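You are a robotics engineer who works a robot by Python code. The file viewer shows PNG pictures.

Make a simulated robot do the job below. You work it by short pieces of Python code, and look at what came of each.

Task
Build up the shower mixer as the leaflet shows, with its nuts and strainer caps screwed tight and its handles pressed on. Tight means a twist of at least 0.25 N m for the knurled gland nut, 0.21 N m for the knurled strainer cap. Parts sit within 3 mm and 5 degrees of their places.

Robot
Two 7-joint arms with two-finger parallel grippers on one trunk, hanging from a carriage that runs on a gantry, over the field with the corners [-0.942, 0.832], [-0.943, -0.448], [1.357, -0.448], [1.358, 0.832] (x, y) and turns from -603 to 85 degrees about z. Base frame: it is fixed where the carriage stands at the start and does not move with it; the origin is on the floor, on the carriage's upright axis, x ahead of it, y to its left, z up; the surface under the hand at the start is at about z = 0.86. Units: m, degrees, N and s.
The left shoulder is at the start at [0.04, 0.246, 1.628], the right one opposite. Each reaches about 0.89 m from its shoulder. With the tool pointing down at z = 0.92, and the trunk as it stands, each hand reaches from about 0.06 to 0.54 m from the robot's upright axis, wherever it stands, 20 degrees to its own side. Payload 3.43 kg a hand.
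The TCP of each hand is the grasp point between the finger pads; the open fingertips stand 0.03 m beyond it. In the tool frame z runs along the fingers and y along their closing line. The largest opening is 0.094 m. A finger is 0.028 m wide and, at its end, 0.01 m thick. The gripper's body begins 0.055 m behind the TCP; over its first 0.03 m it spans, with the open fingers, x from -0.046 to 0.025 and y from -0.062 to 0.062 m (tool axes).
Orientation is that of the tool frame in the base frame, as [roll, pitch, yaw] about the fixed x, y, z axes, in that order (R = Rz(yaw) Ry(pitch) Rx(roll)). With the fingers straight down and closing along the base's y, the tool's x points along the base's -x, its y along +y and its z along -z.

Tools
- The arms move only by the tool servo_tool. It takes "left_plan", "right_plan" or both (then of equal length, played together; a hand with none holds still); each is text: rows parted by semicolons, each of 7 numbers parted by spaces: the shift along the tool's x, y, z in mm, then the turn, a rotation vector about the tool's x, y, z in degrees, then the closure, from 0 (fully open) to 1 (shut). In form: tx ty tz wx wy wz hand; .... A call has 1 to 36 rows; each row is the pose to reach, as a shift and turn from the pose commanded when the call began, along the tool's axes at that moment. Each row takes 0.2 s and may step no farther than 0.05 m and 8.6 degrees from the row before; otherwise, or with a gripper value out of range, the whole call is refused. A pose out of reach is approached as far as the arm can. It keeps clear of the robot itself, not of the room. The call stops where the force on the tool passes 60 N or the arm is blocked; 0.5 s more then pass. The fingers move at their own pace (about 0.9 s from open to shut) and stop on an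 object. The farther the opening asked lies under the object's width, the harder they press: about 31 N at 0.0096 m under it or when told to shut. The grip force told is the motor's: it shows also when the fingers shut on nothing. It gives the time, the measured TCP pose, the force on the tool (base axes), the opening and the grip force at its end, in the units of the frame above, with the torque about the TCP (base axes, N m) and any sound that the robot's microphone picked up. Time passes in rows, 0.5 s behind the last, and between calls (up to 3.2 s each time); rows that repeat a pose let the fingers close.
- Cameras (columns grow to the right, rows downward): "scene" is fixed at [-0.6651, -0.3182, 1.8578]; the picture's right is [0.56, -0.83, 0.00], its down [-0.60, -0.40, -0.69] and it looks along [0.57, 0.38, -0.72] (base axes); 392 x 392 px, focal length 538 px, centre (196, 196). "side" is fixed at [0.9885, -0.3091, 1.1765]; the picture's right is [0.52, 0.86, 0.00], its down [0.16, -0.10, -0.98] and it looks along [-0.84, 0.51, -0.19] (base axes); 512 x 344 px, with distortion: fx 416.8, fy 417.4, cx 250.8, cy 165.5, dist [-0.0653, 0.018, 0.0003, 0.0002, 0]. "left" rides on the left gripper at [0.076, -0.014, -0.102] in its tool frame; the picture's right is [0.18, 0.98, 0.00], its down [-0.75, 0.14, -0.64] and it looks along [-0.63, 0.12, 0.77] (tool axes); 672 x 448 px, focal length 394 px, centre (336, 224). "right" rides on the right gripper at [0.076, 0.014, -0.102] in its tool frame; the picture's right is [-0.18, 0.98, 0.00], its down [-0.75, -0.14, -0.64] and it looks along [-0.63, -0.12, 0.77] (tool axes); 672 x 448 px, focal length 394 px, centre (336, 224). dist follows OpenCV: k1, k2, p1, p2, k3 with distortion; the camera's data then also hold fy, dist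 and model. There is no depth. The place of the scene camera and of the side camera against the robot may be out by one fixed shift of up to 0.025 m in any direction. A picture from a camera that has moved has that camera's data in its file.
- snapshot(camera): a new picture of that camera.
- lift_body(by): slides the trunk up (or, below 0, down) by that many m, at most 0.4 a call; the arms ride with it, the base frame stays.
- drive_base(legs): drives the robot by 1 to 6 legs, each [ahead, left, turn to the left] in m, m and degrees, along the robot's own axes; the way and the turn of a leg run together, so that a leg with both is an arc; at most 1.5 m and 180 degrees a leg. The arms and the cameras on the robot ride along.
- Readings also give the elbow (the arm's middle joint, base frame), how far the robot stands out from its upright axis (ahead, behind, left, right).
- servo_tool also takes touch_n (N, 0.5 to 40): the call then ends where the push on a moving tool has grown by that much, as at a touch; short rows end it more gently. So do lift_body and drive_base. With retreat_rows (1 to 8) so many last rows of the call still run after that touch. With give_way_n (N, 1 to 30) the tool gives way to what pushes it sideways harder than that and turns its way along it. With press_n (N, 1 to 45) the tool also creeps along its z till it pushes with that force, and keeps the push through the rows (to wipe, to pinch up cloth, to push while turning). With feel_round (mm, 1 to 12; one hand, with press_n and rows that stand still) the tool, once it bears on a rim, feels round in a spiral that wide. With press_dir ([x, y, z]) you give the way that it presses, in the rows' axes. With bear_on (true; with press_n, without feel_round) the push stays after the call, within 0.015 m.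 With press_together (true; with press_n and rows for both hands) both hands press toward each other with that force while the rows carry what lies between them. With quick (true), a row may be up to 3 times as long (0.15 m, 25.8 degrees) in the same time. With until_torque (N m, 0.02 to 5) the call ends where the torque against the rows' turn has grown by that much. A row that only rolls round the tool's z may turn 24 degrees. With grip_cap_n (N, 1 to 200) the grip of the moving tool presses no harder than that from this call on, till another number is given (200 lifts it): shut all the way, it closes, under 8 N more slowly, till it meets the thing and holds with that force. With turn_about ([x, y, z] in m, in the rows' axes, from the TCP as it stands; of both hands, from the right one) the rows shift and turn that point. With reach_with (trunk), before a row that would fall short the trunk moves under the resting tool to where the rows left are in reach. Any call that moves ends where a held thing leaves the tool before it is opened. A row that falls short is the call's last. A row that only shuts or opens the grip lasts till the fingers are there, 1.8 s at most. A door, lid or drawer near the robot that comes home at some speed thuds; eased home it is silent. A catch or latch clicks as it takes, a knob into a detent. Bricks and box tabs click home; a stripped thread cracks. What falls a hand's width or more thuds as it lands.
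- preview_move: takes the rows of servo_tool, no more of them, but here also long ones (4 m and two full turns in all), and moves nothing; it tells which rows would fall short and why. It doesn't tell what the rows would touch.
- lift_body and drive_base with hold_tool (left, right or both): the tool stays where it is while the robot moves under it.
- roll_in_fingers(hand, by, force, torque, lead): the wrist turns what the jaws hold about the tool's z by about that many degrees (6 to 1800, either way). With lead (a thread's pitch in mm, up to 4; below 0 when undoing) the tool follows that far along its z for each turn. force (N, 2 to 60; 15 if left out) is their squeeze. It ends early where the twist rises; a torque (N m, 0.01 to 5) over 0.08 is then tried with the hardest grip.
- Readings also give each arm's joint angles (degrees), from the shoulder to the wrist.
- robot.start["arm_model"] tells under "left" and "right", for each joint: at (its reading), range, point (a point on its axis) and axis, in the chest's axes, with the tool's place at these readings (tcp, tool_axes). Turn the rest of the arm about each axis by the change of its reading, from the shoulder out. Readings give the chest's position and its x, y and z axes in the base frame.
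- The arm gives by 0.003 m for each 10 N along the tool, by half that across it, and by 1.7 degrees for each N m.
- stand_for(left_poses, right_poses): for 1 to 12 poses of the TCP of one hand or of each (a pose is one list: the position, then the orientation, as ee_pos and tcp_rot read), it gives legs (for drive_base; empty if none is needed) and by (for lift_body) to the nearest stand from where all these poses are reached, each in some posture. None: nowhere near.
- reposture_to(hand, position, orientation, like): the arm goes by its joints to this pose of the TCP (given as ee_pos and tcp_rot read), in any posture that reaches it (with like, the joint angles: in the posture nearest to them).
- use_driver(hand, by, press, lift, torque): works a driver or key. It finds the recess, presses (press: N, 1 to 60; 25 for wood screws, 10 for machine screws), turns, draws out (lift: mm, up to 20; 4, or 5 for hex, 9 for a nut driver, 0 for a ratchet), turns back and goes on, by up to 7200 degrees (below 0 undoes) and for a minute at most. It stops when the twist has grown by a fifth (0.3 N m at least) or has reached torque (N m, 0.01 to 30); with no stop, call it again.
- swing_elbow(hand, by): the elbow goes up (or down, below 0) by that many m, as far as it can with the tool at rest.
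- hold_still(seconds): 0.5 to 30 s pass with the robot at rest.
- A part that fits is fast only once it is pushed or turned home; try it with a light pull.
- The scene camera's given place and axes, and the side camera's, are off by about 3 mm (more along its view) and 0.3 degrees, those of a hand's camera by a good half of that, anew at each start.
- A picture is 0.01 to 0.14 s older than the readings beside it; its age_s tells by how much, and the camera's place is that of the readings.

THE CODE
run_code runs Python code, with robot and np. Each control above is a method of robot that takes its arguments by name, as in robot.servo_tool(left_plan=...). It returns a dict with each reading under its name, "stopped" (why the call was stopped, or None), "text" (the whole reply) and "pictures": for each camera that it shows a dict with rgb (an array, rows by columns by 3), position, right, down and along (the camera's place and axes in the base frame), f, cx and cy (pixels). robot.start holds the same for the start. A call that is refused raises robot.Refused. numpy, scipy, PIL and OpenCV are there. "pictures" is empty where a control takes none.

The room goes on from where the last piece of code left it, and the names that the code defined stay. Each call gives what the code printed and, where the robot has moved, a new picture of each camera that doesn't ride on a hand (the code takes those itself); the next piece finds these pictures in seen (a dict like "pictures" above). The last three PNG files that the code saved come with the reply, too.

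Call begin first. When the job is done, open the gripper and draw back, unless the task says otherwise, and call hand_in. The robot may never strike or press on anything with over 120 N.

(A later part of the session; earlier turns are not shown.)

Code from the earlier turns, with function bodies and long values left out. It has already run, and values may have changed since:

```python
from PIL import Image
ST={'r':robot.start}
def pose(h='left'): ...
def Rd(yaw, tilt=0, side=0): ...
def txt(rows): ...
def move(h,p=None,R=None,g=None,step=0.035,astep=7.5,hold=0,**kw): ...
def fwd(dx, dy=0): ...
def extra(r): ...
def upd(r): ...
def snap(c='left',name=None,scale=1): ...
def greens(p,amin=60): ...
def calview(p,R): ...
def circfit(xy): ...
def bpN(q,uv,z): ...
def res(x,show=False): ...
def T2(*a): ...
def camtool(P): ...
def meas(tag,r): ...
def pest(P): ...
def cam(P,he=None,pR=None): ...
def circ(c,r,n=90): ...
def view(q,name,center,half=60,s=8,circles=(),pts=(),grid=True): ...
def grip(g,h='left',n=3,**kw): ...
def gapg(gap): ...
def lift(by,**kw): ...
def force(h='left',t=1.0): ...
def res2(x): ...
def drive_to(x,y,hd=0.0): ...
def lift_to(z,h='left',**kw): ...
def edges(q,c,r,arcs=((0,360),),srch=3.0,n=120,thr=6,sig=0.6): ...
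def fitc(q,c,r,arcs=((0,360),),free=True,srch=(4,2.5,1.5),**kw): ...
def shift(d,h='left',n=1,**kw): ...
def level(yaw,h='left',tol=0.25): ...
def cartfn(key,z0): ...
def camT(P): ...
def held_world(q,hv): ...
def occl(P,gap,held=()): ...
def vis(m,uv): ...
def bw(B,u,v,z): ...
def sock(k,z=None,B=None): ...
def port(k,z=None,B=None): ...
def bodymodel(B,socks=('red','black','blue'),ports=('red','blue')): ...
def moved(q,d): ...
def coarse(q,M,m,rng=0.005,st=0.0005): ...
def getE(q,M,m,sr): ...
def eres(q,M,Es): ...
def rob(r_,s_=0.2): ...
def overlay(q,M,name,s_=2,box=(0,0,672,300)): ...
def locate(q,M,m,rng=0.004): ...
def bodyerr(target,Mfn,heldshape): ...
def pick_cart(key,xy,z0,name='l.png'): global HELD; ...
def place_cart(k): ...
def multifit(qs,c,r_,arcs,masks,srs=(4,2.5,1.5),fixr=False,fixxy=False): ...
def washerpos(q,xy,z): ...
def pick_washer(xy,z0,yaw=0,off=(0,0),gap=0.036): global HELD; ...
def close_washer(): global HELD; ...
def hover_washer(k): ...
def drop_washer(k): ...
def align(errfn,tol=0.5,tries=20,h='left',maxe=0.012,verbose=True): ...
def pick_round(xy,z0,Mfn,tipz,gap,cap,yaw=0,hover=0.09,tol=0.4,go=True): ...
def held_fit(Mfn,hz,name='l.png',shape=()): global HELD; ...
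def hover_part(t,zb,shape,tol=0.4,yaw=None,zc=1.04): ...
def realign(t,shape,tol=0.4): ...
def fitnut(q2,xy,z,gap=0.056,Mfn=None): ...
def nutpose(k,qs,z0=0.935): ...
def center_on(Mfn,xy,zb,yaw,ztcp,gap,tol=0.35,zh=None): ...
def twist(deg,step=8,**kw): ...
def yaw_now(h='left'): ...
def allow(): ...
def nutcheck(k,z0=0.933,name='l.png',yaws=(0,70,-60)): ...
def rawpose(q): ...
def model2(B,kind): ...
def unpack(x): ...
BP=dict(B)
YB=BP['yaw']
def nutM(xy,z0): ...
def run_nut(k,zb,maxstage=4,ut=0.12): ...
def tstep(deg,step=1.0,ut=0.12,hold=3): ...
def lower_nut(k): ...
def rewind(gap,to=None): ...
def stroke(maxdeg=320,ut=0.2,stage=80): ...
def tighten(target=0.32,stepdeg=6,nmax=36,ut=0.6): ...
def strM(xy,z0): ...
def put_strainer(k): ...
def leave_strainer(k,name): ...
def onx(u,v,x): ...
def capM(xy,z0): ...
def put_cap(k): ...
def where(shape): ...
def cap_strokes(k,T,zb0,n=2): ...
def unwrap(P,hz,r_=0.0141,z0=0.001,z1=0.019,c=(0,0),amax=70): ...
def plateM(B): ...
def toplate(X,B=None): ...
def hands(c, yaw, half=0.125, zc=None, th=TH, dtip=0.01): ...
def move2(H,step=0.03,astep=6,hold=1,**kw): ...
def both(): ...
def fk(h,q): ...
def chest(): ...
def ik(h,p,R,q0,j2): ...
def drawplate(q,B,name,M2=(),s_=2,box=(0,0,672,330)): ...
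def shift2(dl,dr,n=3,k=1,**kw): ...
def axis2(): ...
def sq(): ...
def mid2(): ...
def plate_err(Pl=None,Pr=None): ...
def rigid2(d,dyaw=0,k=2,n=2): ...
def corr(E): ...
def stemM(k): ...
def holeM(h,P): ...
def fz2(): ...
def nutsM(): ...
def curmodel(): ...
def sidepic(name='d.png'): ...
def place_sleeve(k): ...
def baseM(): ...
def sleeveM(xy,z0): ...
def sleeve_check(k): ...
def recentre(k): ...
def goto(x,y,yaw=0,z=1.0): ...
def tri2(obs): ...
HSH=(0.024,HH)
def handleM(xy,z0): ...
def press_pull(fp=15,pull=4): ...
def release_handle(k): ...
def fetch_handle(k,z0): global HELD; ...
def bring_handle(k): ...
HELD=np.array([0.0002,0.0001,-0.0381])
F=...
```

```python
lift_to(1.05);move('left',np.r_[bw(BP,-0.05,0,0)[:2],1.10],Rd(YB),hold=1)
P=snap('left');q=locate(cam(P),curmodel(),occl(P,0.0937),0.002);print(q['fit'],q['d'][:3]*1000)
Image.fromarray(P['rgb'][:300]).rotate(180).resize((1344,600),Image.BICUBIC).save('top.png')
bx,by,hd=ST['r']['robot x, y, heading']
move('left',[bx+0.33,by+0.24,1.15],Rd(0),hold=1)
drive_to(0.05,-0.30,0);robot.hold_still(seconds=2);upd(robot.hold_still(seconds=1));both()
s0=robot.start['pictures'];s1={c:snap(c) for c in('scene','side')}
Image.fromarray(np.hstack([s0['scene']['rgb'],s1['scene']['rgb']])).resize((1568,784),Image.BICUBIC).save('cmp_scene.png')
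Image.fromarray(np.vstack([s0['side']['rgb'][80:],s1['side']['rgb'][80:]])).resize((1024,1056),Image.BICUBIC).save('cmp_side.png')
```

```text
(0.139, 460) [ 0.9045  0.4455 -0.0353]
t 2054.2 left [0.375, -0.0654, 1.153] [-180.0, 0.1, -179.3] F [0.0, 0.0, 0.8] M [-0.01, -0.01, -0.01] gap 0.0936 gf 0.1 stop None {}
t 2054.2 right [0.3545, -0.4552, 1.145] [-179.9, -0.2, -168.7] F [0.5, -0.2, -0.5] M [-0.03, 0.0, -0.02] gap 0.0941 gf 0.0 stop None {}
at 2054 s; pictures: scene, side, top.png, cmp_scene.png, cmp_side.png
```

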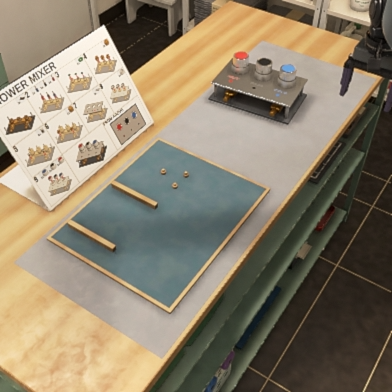

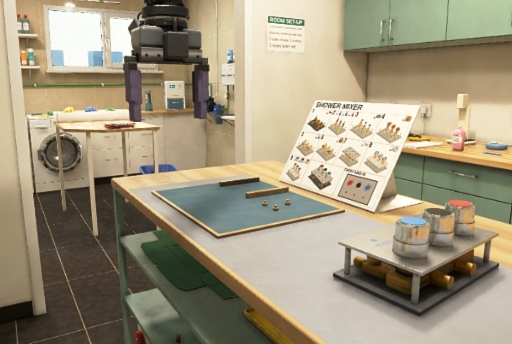

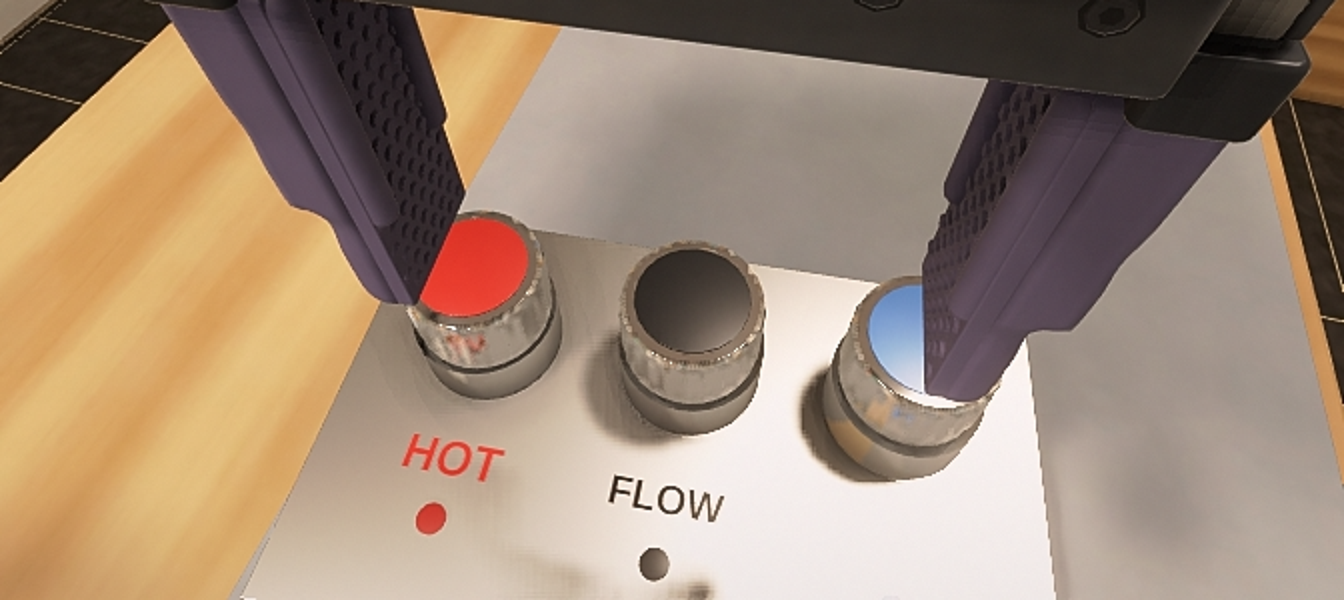

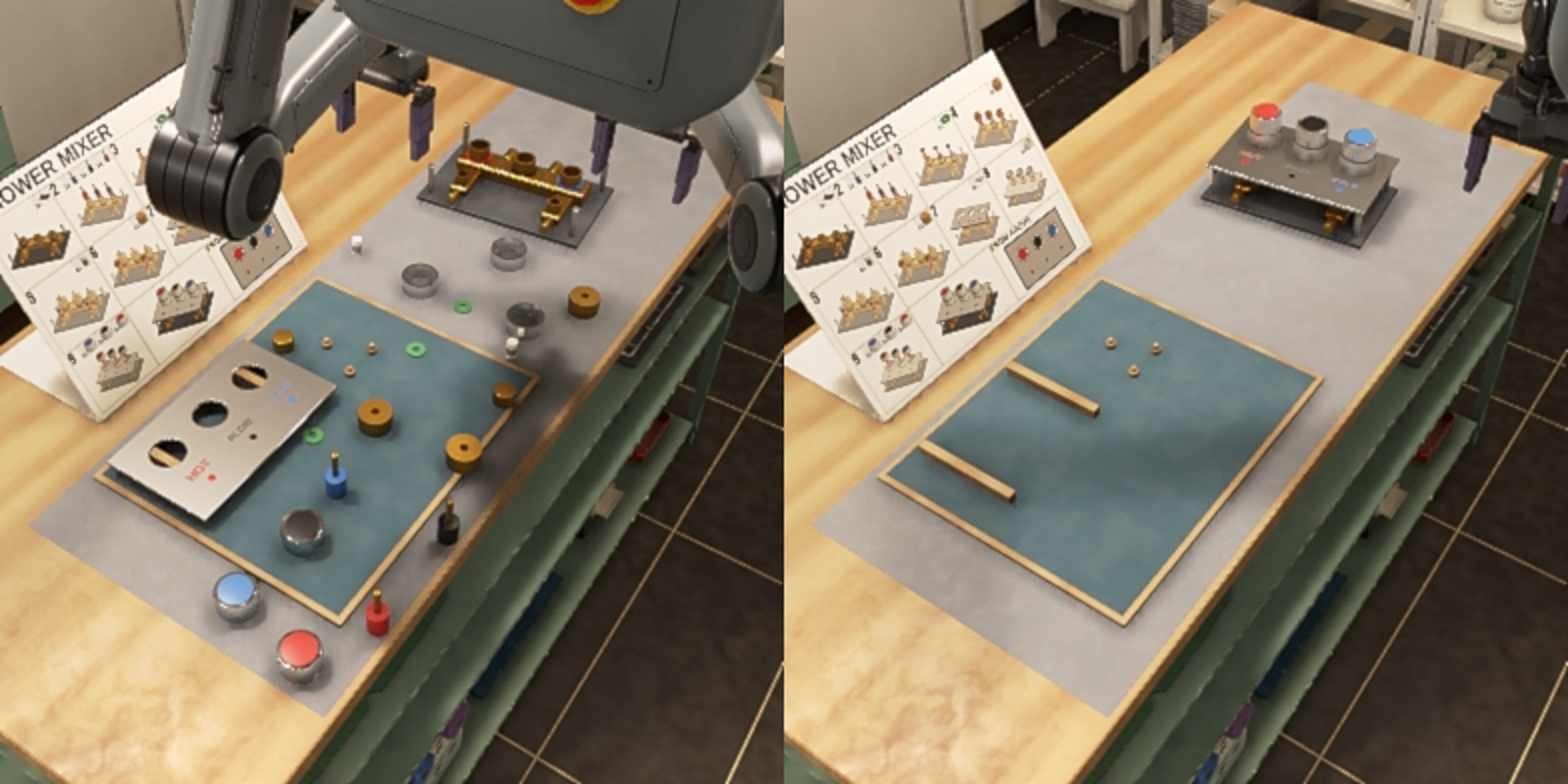

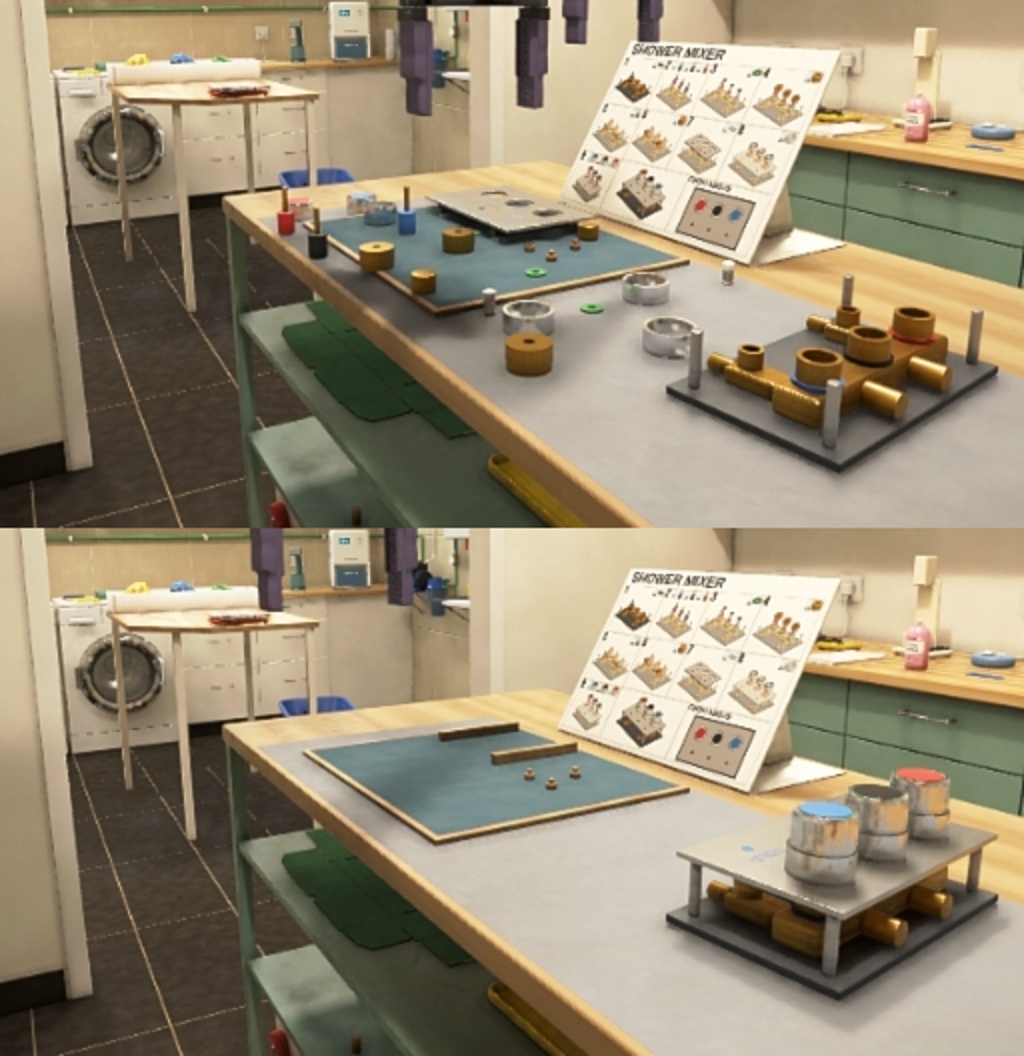

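Request:
hand_in()

```text
Handed in.
```

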